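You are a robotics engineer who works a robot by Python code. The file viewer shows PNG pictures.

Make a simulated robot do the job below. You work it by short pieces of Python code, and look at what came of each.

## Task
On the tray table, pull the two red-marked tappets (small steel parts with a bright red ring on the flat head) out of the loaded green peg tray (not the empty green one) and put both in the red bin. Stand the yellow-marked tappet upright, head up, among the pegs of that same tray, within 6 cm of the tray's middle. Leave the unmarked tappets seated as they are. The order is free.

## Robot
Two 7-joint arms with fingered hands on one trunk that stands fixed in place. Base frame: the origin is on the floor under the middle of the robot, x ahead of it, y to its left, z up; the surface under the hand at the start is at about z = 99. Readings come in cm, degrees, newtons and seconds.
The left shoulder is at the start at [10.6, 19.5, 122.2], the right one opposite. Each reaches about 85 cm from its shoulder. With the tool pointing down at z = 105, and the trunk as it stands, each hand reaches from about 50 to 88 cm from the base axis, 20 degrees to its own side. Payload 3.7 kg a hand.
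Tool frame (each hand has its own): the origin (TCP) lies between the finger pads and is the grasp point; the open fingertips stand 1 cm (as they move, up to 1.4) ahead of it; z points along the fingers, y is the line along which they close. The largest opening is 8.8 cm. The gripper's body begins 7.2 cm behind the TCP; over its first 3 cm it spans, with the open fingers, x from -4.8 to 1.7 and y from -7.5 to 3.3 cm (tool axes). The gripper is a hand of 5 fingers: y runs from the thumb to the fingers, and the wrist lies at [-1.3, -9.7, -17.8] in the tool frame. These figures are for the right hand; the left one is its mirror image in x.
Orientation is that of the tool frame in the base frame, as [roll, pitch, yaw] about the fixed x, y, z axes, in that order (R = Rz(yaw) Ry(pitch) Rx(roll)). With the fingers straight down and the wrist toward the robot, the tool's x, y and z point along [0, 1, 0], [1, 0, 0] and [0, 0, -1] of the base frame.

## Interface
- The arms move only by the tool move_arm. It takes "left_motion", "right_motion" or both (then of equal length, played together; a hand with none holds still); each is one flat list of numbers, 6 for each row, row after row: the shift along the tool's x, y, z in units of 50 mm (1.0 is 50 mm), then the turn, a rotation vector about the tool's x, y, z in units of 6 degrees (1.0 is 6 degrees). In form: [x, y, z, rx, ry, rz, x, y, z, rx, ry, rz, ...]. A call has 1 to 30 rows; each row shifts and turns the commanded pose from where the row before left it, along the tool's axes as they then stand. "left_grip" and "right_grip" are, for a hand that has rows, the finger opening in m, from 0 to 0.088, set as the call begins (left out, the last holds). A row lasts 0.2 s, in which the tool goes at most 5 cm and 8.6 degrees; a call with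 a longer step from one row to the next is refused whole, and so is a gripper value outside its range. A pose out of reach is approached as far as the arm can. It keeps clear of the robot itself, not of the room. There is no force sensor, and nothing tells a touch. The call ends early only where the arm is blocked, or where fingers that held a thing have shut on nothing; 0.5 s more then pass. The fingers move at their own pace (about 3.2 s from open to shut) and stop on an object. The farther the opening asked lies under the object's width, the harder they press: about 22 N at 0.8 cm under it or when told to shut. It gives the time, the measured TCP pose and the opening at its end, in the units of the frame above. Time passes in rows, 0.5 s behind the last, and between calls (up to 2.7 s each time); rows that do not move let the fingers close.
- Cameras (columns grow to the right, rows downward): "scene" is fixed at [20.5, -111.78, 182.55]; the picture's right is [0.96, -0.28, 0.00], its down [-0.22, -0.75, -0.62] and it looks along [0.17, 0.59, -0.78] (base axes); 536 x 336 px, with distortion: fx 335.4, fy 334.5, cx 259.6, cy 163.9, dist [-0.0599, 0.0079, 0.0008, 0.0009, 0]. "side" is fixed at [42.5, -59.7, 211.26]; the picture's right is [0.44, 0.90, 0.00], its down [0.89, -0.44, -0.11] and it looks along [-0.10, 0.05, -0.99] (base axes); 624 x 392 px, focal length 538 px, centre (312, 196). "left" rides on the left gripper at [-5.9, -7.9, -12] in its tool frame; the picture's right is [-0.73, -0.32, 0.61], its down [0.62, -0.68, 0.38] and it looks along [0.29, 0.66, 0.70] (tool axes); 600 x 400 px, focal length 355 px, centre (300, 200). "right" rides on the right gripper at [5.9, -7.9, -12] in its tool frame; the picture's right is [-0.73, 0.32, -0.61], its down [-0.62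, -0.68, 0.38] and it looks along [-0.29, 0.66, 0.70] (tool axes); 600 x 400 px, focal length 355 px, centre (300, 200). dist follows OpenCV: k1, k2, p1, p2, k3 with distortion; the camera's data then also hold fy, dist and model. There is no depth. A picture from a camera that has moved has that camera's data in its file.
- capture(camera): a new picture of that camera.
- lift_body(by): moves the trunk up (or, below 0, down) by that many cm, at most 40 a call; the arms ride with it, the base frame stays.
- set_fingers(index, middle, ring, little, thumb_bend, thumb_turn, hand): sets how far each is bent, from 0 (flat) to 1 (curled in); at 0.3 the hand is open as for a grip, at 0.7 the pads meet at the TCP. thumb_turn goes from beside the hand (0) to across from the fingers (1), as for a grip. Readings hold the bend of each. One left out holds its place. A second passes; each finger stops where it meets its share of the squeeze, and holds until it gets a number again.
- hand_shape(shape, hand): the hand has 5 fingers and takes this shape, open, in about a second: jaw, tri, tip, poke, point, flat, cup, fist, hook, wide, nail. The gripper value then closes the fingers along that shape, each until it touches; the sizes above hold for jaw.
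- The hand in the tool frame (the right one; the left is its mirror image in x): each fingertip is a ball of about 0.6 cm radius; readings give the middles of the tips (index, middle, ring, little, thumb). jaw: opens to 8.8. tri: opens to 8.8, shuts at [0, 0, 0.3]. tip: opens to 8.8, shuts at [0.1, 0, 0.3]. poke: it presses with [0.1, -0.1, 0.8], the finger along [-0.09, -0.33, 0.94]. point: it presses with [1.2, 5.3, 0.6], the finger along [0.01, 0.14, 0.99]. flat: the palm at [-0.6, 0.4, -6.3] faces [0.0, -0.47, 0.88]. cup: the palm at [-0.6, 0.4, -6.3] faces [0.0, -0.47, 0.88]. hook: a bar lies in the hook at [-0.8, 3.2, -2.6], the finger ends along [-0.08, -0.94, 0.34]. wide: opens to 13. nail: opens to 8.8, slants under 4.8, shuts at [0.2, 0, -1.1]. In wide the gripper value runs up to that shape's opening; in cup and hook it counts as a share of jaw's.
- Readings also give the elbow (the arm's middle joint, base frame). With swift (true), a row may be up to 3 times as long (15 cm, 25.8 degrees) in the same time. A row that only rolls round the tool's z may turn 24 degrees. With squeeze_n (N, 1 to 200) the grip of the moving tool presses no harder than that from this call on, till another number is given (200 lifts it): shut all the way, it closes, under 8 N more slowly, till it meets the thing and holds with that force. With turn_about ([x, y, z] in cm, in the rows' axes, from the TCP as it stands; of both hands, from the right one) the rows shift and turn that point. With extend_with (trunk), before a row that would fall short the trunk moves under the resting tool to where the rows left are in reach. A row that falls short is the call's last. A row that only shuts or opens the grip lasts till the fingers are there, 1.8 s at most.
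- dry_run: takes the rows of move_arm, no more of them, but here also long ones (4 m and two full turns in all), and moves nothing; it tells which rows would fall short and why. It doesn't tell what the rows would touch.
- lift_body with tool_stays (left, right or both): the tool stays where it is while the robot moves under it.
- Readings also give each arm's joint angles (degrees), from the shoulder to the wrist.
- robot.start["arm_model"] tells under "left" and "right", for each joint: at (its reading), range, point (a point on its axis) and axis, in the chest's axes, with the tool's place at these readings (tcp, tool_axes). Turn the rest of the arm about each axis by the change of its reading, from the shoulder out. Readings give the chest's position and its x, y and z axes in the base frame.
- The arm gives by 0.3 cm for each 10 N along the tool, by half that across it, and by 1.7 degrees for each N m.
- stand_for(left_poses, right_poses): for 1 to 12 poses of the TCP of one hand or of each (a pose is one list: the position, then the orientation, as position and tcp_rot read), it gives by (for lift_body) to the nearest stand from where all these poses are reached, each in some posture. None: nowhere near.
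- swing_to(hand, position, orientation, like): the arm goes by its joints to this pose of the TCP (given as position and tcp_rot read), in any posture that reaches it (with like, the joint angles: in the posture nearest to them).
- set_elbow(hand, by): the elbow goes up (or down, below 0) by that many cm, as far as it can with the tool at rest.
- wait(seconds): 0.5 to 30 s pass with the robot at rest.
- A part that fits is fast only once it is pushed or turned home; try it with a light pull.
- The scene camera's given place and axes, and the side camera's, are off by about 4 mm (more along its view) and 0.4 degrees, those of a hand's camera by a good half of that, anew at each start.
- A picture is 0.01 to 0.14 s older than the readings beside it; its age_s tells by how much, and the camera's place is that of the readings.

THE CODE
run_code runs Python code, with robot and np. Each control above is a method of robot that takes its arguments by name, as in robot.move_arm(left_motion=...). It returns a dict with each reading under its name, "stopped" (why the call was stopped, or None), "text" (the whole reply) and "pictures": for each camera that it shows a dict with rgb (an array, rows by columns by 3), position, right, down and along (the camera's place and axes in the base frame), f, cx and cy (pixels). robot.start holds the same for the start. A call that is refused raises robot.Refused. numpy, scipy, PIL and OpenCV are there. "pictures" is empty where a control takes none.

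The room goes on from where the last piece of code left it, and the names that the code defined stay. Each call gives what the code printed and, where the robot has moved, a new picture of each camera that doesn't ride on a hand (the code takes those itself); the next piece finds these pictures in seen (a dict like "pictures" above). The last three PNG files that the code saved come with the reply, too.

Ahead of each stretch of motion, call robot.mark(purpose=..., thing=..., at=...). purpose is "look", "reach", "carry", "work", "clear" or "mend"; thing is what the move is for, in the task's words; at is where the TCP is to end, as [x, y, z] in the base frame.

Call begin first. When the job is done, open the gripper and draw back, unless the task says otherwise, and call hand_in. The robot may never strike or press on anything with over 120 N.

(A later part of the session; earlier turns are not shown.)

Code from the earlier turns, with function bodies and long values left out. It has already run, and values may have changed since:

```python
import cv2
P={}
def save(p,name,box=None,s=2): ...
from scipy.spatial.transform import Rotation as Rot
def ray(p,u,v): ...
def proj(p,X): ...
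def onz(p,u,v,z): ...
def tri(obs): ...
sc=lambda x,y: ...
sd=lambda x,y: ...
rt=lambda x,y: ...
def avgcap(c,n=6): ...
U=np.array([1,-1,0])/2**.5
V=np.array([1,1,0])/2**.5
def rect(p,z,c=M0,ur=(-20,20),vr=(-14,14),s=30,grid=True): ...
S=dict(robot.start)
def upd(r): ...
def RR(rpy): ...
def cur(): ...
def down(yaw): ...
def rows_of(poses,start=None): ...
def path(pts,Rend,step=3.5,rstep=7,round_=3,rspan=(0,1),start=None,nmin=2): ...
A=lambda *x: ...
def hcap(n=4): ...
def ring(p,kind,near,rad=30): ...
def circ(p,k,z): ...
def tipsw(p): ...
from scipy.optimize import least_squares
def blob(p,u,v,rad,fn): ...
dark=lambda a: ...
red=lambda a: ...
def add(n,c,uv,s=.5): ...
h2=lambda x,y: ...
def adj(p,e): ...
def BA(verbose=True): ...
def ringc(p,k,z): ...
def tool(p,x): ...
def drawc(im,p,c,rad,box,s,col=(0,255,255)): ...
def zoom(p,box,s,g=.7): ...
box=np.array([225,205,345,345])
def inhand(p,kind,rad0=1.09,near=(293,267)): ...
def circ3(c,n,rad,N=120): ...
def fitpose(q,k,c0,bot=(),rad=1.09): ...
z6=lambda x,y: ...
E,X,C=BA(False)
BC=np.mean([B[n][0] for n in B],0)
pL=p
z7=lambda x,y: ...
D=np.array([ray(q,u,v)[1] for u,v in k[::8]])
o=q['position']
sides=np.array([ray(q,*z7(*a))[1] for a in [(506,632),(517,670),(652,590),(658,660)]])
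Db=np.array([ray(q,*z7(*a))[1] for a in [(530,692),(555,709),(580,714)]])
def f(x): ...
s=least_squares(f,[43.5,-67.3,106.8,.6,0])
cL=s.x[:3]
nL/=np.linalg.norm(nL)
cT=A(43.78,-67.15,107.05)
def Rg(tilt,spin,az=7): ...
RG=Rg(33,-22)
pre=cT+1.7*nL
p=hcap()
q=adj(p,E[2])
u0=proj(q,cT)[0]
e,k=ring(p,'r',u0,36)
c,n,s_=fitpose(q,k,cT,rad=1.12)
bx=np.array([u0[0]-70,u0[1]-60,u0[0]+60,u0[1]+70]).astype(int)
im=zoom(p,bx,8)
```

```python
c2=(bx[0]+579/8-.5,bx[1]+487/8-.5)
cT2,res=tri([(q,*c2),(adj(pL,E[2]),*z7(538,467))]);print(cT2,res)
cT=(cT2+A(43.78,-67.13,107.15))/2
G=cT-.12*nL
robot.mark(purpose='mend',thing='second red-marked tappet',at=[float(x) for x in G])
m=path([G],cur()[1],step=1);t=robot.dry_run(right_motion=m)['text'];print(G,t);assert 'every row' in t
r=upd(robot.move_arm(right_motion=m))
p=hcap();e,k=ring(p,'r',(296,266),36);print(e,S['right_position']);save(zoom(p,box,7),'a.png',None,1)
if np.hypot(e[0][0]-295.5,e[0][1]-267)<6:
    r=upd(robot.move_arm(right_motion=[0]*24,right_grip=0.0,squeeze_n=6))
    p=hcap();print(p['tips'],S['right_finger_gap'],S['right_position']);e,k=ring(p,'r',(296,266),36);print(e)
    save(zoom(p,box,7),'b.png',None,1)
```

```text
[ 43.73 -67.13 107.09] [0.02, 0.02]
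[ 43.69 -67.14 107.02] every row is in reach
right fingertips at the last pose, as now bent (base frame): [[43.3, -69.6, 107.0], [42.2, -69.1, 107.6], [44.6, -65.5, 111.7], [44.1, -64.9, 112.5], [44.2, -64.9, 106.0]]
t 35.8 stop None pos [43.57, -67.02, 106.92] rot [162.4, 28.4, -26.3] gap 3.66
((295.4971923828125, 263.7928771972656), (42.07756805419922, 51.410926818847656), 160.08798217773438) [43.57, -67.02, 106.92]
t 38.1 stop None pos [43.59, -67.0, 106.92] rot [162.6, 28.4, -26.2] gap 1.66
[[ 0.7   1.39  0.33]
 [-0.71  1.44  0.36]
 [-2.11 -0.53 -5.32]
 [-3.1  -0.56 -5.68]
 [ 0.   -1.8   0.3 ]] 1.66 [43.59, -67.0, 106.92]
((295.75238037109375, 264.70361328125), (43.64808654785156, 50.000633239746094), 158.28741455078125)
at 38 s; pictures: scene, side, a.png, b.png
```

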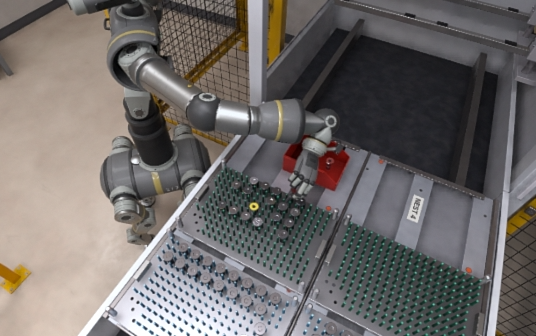

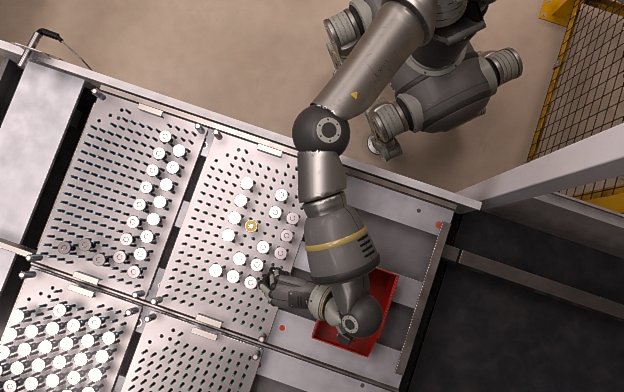

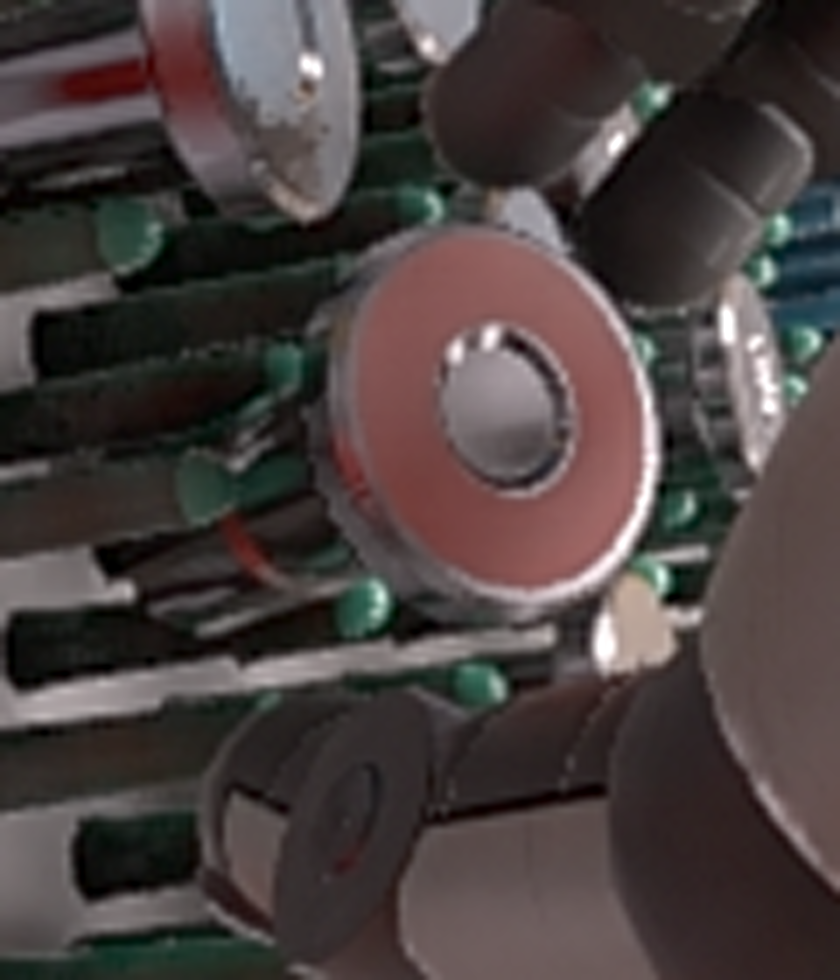

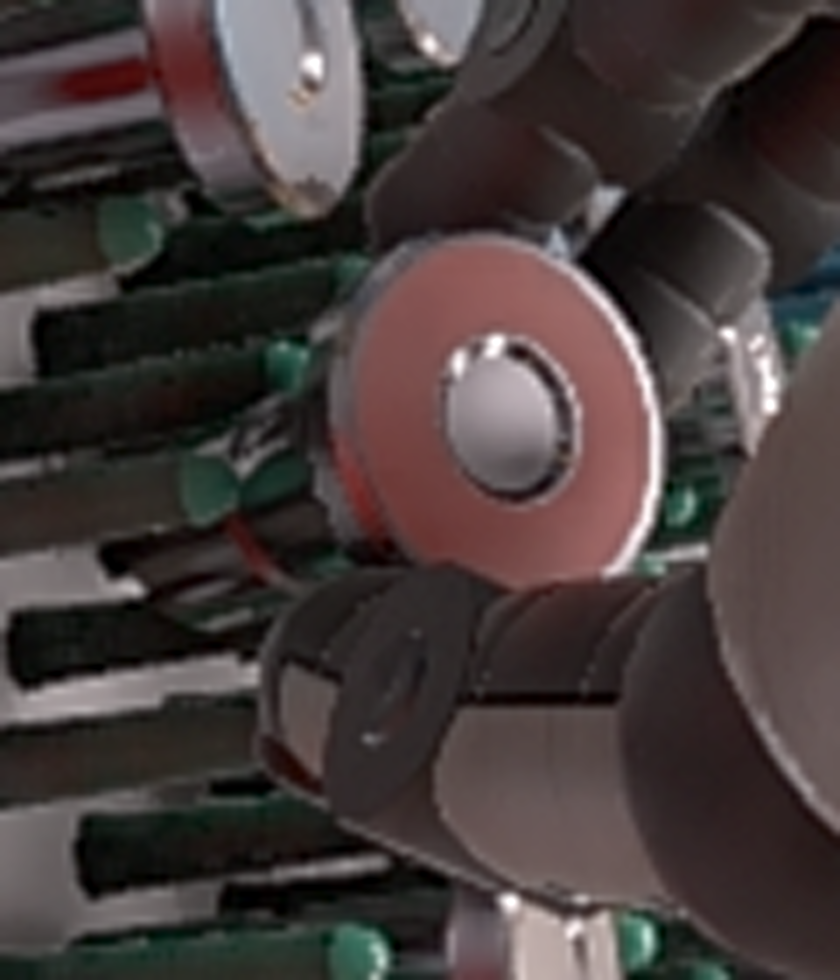

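```python
p0=cur()[0];W=p0+3.2*nL+[0,0,1.0]
robot.mark(purpose='work',thing='second red-marked tappet',at=[float(x) for x in W])
m=path([p0+1.6*nL+[0,0,.1],W],Rg(28,-18),step=1.2,round_=.8,rspan=(.35,1))
t=robot.dry_run(right_motion=m)['text'];print(t);assert 'every row' in t
r=upd(robot.move_arm(right_motion=m))
p=hcap();e,k=ring(p,'r',(296,266),36);print(e,p['tips']);save(p,'a.png',None,2)
if r['stopped'] is None and np.hypot(e[0][0]-295.7,e[0][1]-265)<6 and p['tips'][0,1]-p['tips'][4,1]>2.6:
    D2=BC-1.5*U+1.0*V
    robot.mark(purpose='carry',thing='second red-marked tappet',at=[float(D2[0]),float(D2[1]),104.45])
    p0=cur()[0]
    m=path([A(47,-64.3,113),D2+[0,0,113],D2+[0,0,104.45]],down(40),step=2.6,rstep=8,round_=2.2,rspan=(0,.75))
    t=robot.dry_run(right_motion=m)['text'];print(len(m)//6,t);assert 'every row' in t
    r=upd(robot.move_arm(right_motion=m))
    p=hcap();print(p['tips'],S['right_position']);save(zoom(p,[0,0,600,400],2,.75),'b.png',None,1)
```

```text
every row is in reach
right fingertips at the last pose, as now bent (base frame): [[45.4, -68.4, 110.2], [44.3, -67.9, 110.8], [46.2, -65.4, 116.0], [45.6, -64.9, 116.8], [45.7, -65.2, 109.9]]
t 39.8 stop None pos [45.24, -66.82, 110.44] rot [166.9, 25.4, -21.3] gap 1.49
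((300.47393798828125, 259.9051513671875), (48.18571853637695, 50.02727127075195), 9.388115882873535) [[ 0.8   1.19  0.28]
 [-0.73  1.09  0.16]
 [-2.15 -0.41 -5.46]
 [-3.09 -0.51 -5.8 ]
 [-0.03 -1.44  0.13]]
at 40 s; pictures: scene, side, a.png
```

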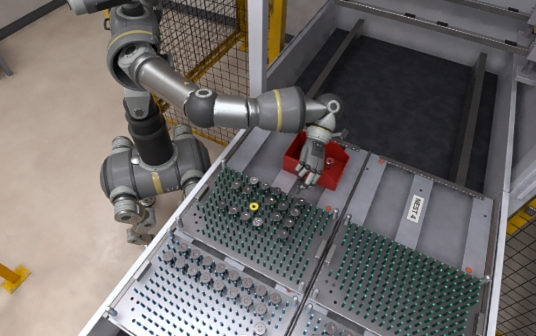

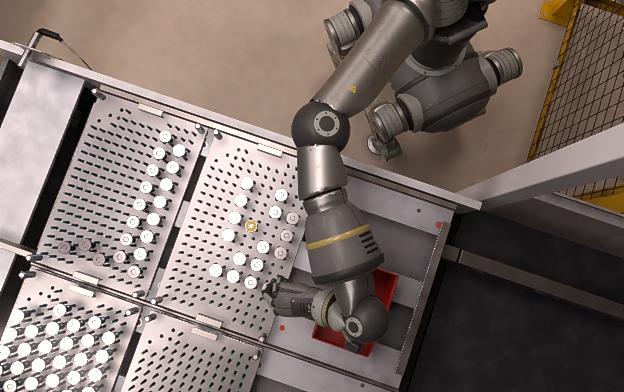

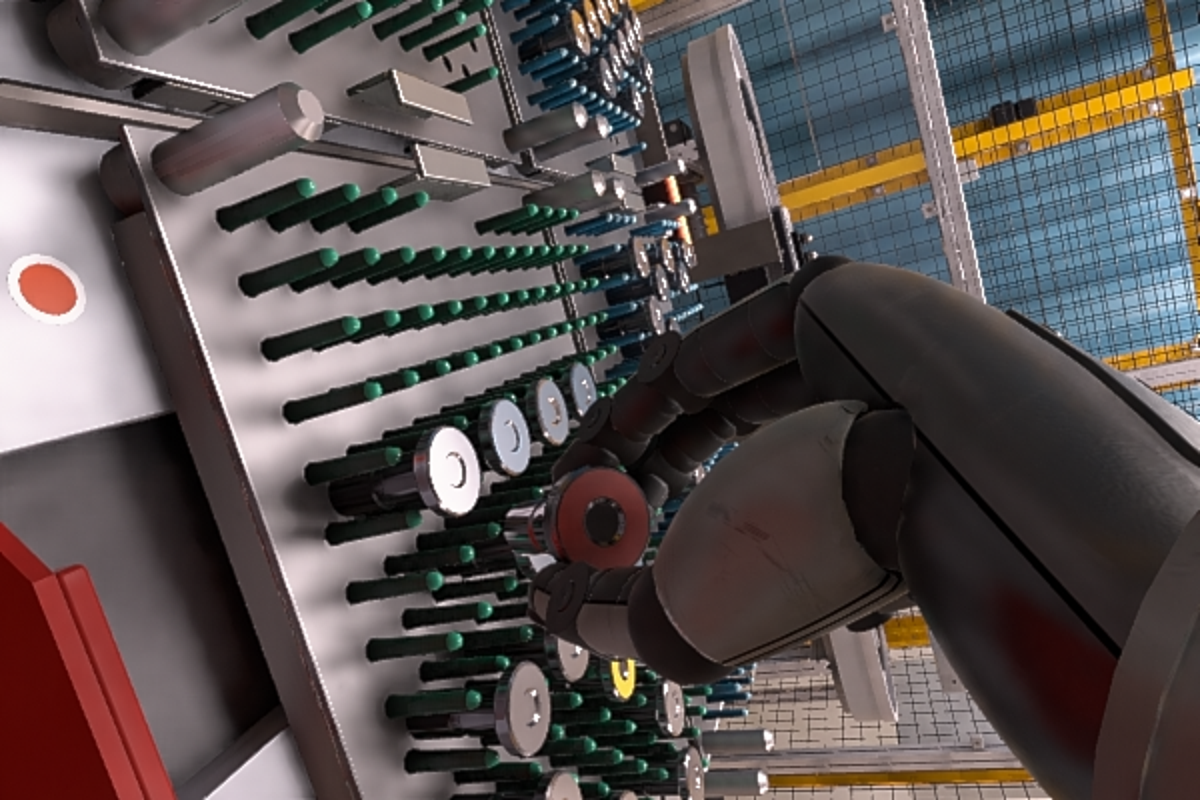

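```python
D2=BC-1.5*U+1.0*V
robot.mark(purpose='carry',thing='second red-marked tappet',at=[float(D2[0]),float(D2[1]),104.0])
m=path([A(47,-64.3,113),D2+[0,0,113],D2+[0,0,104.0]],down(40),step=2.4,rstep=7.5,round_=2.2,rspan=(0,.75))
t=robot.dry_run(right_motion=m)['text'];print(len(m)//6,t);assert 'every row' in t
r=upd(robot.move_arm(right_motion=m))
p=hcap();print(p['tips'],S['right_position']);save(zoom(p,[0,0,600,400],2,.75),'a.png',None,1);save(zoom(p,box,7),'b.png',None,1)
```

```text
14 every row is in reach
right fingertips at the last pose, as now bent (base frame): [[56.1, -54.9, 103.9], [54.9, -55.8, 104.0], [52.8, -55.6, 109.7], [52.0, -56.2, 110.1], [53.8, -53.4, 104.0]]
t 42.9 stop None pos [54.72, -54.47, 104.31] rot [179.8, -0.3, 40.0] gap 1.49
[[ 0.84  1.18  0.39]
 [-0.73  1.09  0.16]
 [-2.07 -0.37 -5.37]
 [-2.99 -0.47 -5.69]
 [ 0.07 -1.45  0.28]] [54.72, -54.47, 104.31]
at 43 s; pictures: scene, side, a.png, b.png
```

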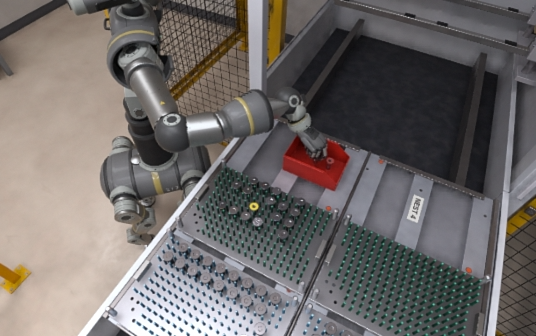

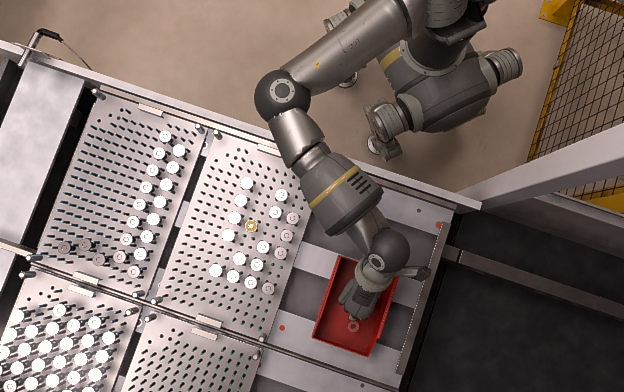

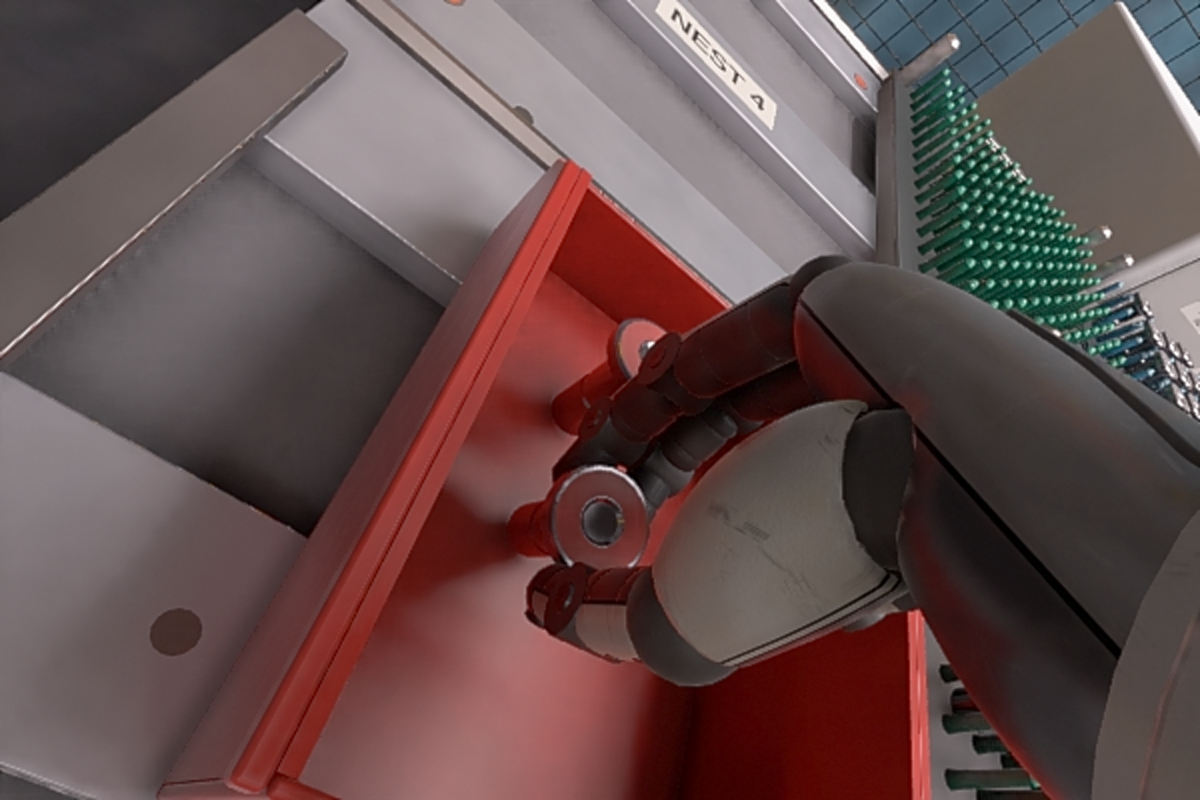

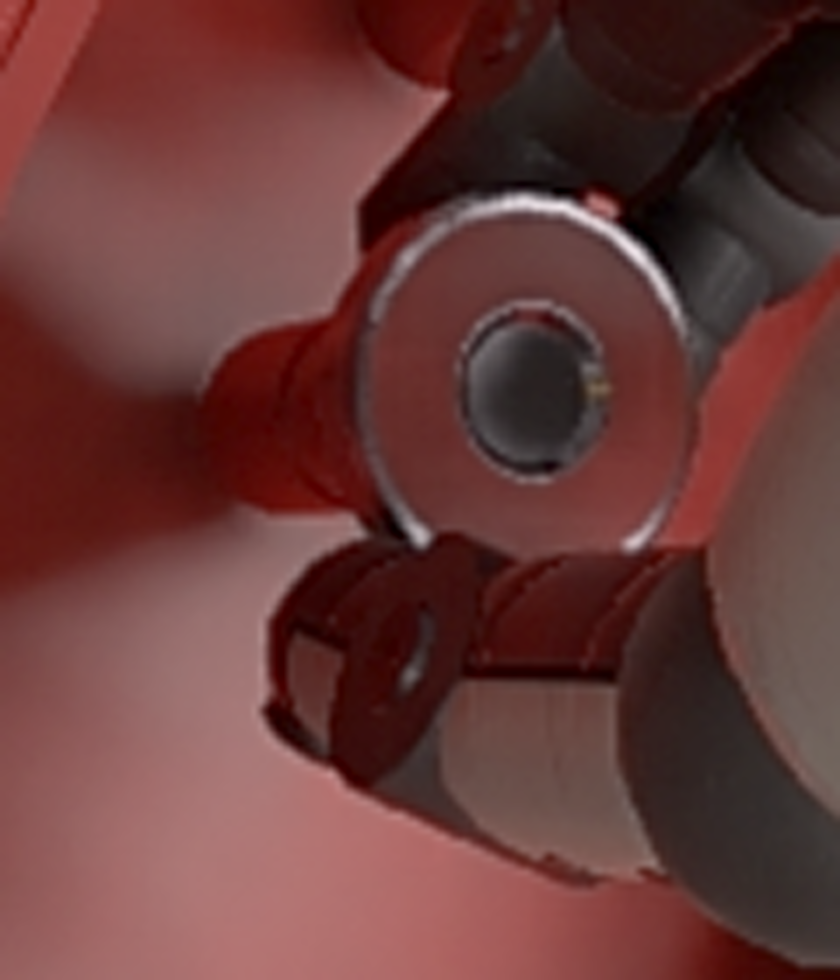

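```python
robot.mark(purpose='clear',thing='second red-marked tappet',at=[54.7,-54.5,104.3])
r=upd(robot.move_arm(right_motion=[0]*6,right_grip=0.045))
p=hcap();print(p['tips'],S['right_position']);save(zoom(p,[0,0,600,400],2,.75),'a.png',None,1)
```

```text
t 44.8 stop None pos [54.72, -54.47, 104.33] rot [179.8, -0.4, 40.0] gap 4.5
[[ 0.82  2.84  0.41]
 [-0.66  2.79  0.35]
 [-2.07 -0.64 -4.67]
 [-3.01 -0.67 -5.22]
 [-0.04 -3.06  0.29]] [54.72, -54.47, 104.33]
at 45 s; pictures: scene, side, a.png
```

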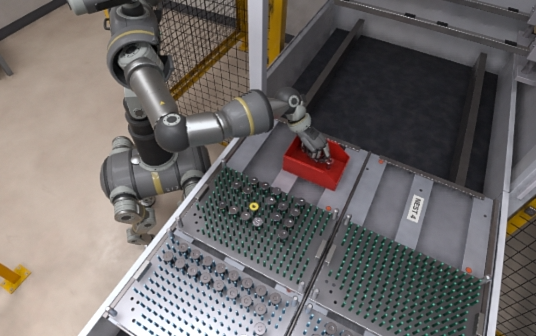

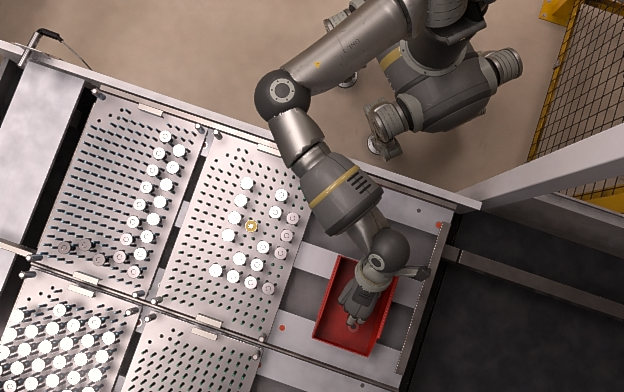

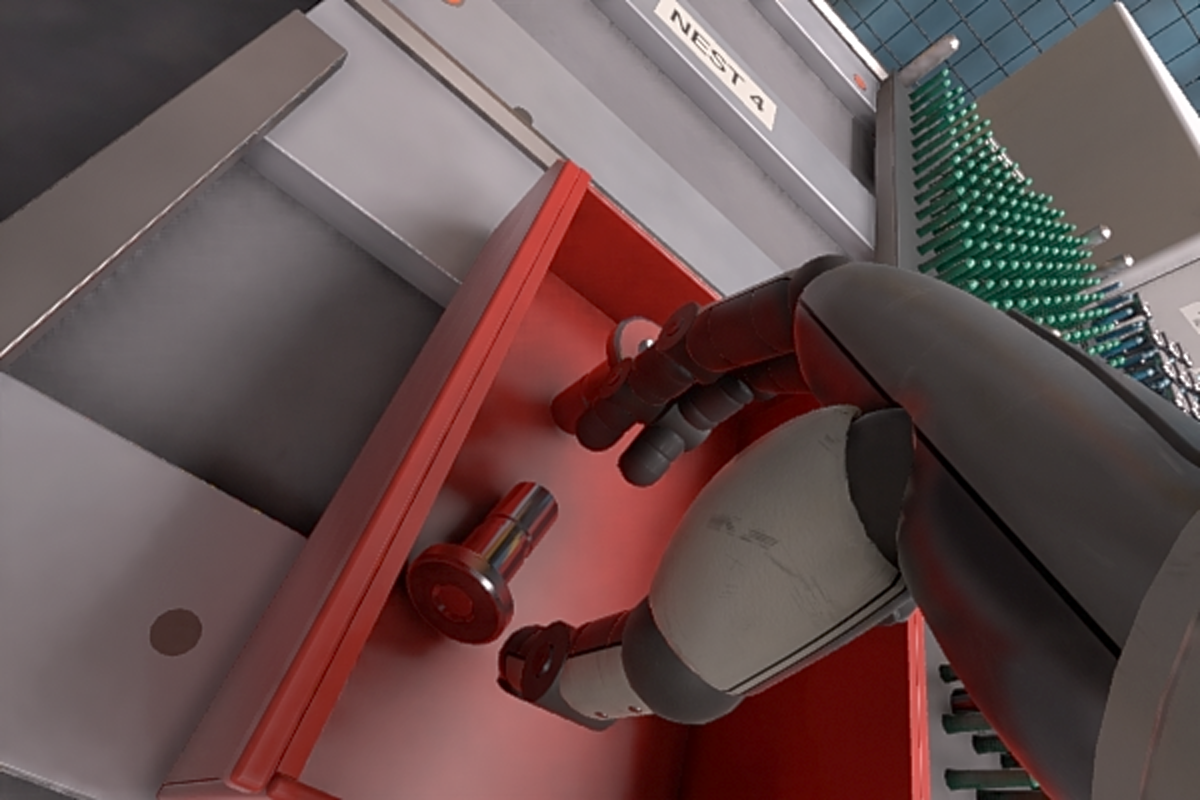

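```python
robot.mark(purpose='clear',thing='red bin',at=[44,-46,122])
p0=cur()[0]
m=path([A(p0[0],p0[1],114),A(44,-46,122)],down(45),step=4,round_=3)
t=robot.dry_run(right_motion=m)['text'];print(len(m)//6,t);assert 'every row' in t
r=upd(robot.move_arm(right_motion=m))
P4={c:avgcap(c) for c in ['scene','side']}
s4=adj(P4['side'],E[1]);c4=adj(P4['scene'],E[0]);s0=adj(P['side'],E[1])
mid=np.mean([X['post%d'%i] for i in (1,2,3,4)],0)
yy=tri([(s4,*ring(s4,'y',(251,226),10)[0][0]),(c4,*ring(c4,'y',(254,206),8)[0][0])]);print(yy,mid,np.linalg.norm((yy[0]-mid)[:2]))
save(np.vstack([rect(s0,105.9,mid,s=22),rect(s4,105.9,mid,s=22)]),'a.png',None,1)
save(P4['scene'],'b.png',(160,100,380,300),5)
save(P4['side'],'c.png',(150,130,460,370),4)
```

```text
9 every row is in reach
right fingertips at the last pose, as now bent (base frame): [[46.5, -47.5, 121.5], [45.5, -48.6, 121.6], [42.1, -47.2, 126.6], [41.4, -47.8, 127.1], [41.8, -44.0, 121.6]]
t 47.1 stop None pos [43.97, -46.11, 121.81] rot [179.9, -0.4, 45.3] gap 4.5
(array([ 32.19, -67.58, 105.68]), [0.0, 0.0]) [ 32.4  -70.43 106.  ] 2.859547359448277
at 47 s; pictures: scene, side, a.png, b.png, c.png
```

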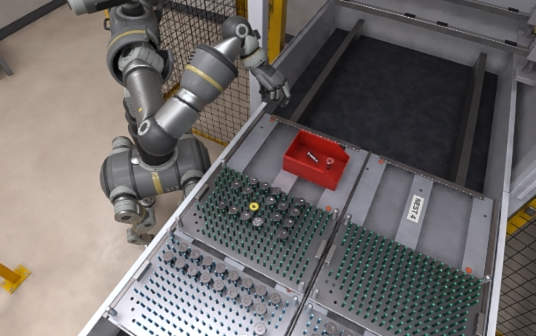

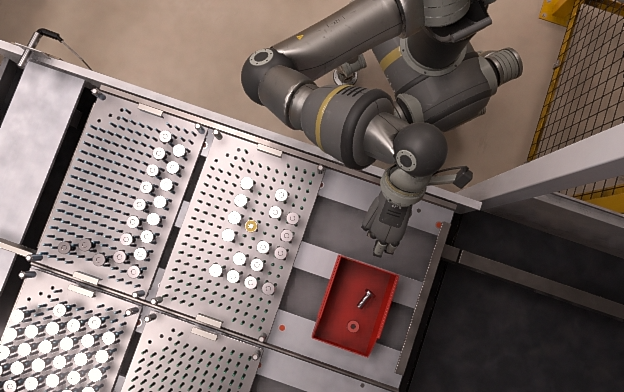

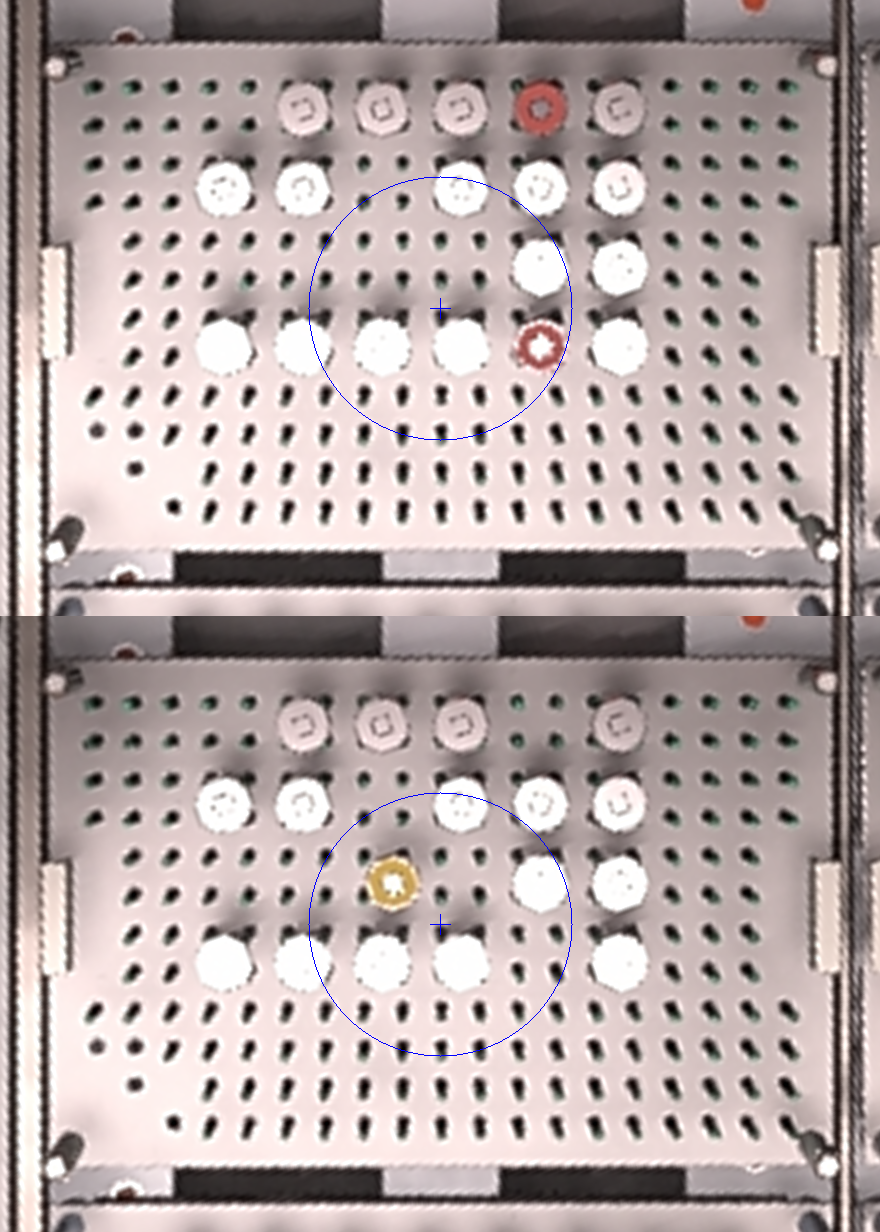

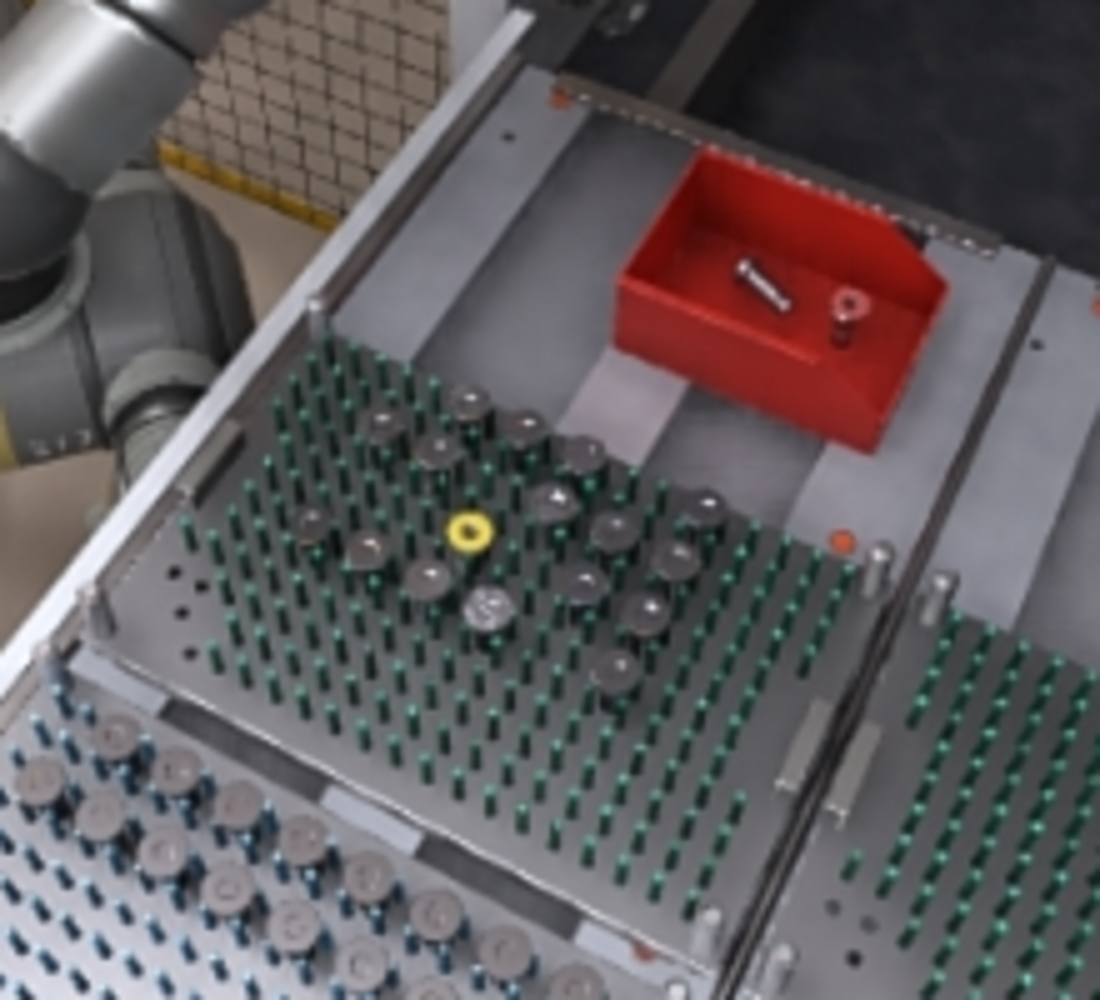

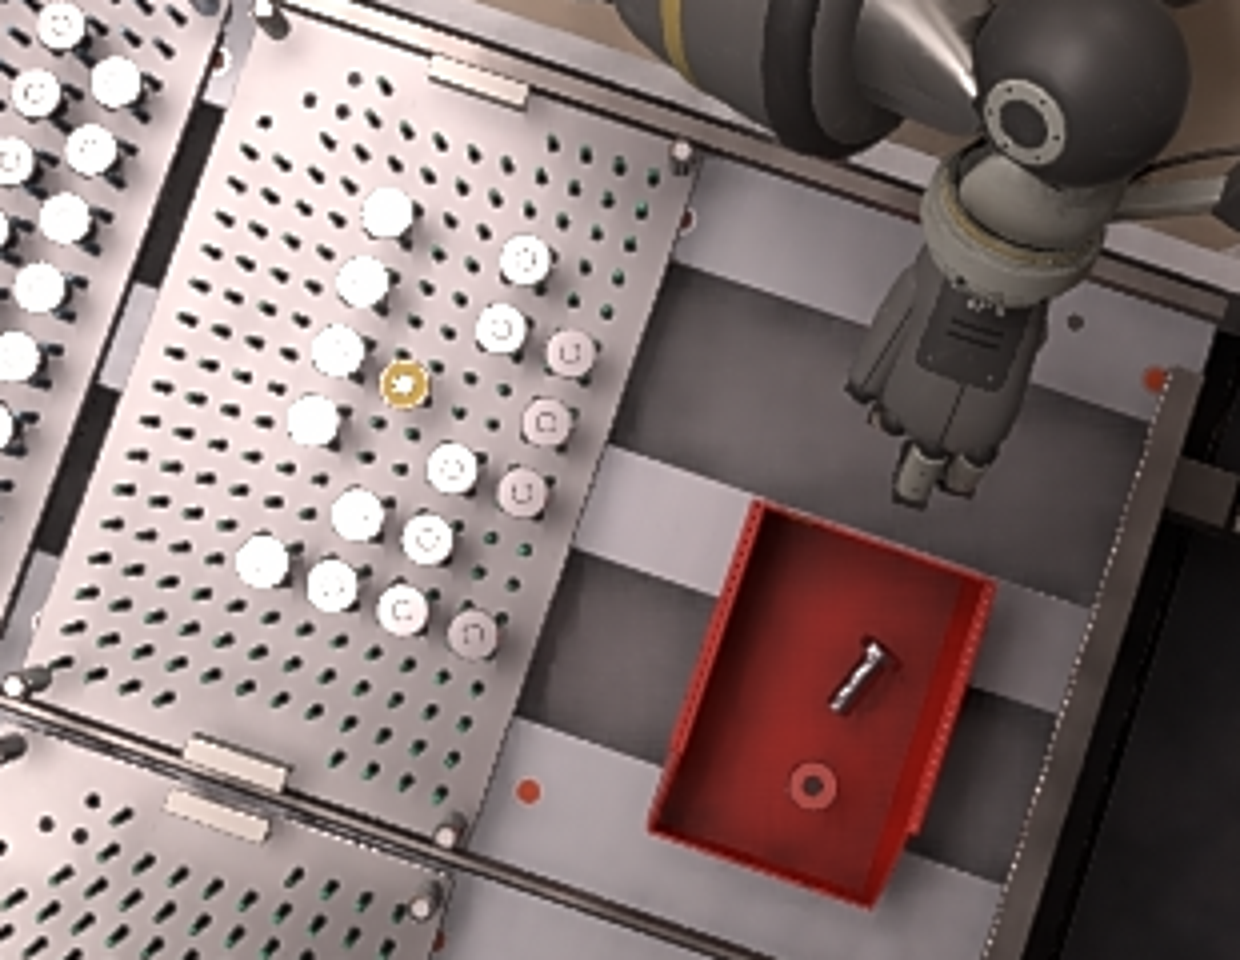

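Request:
hand_in()

```text
Handed in.
```

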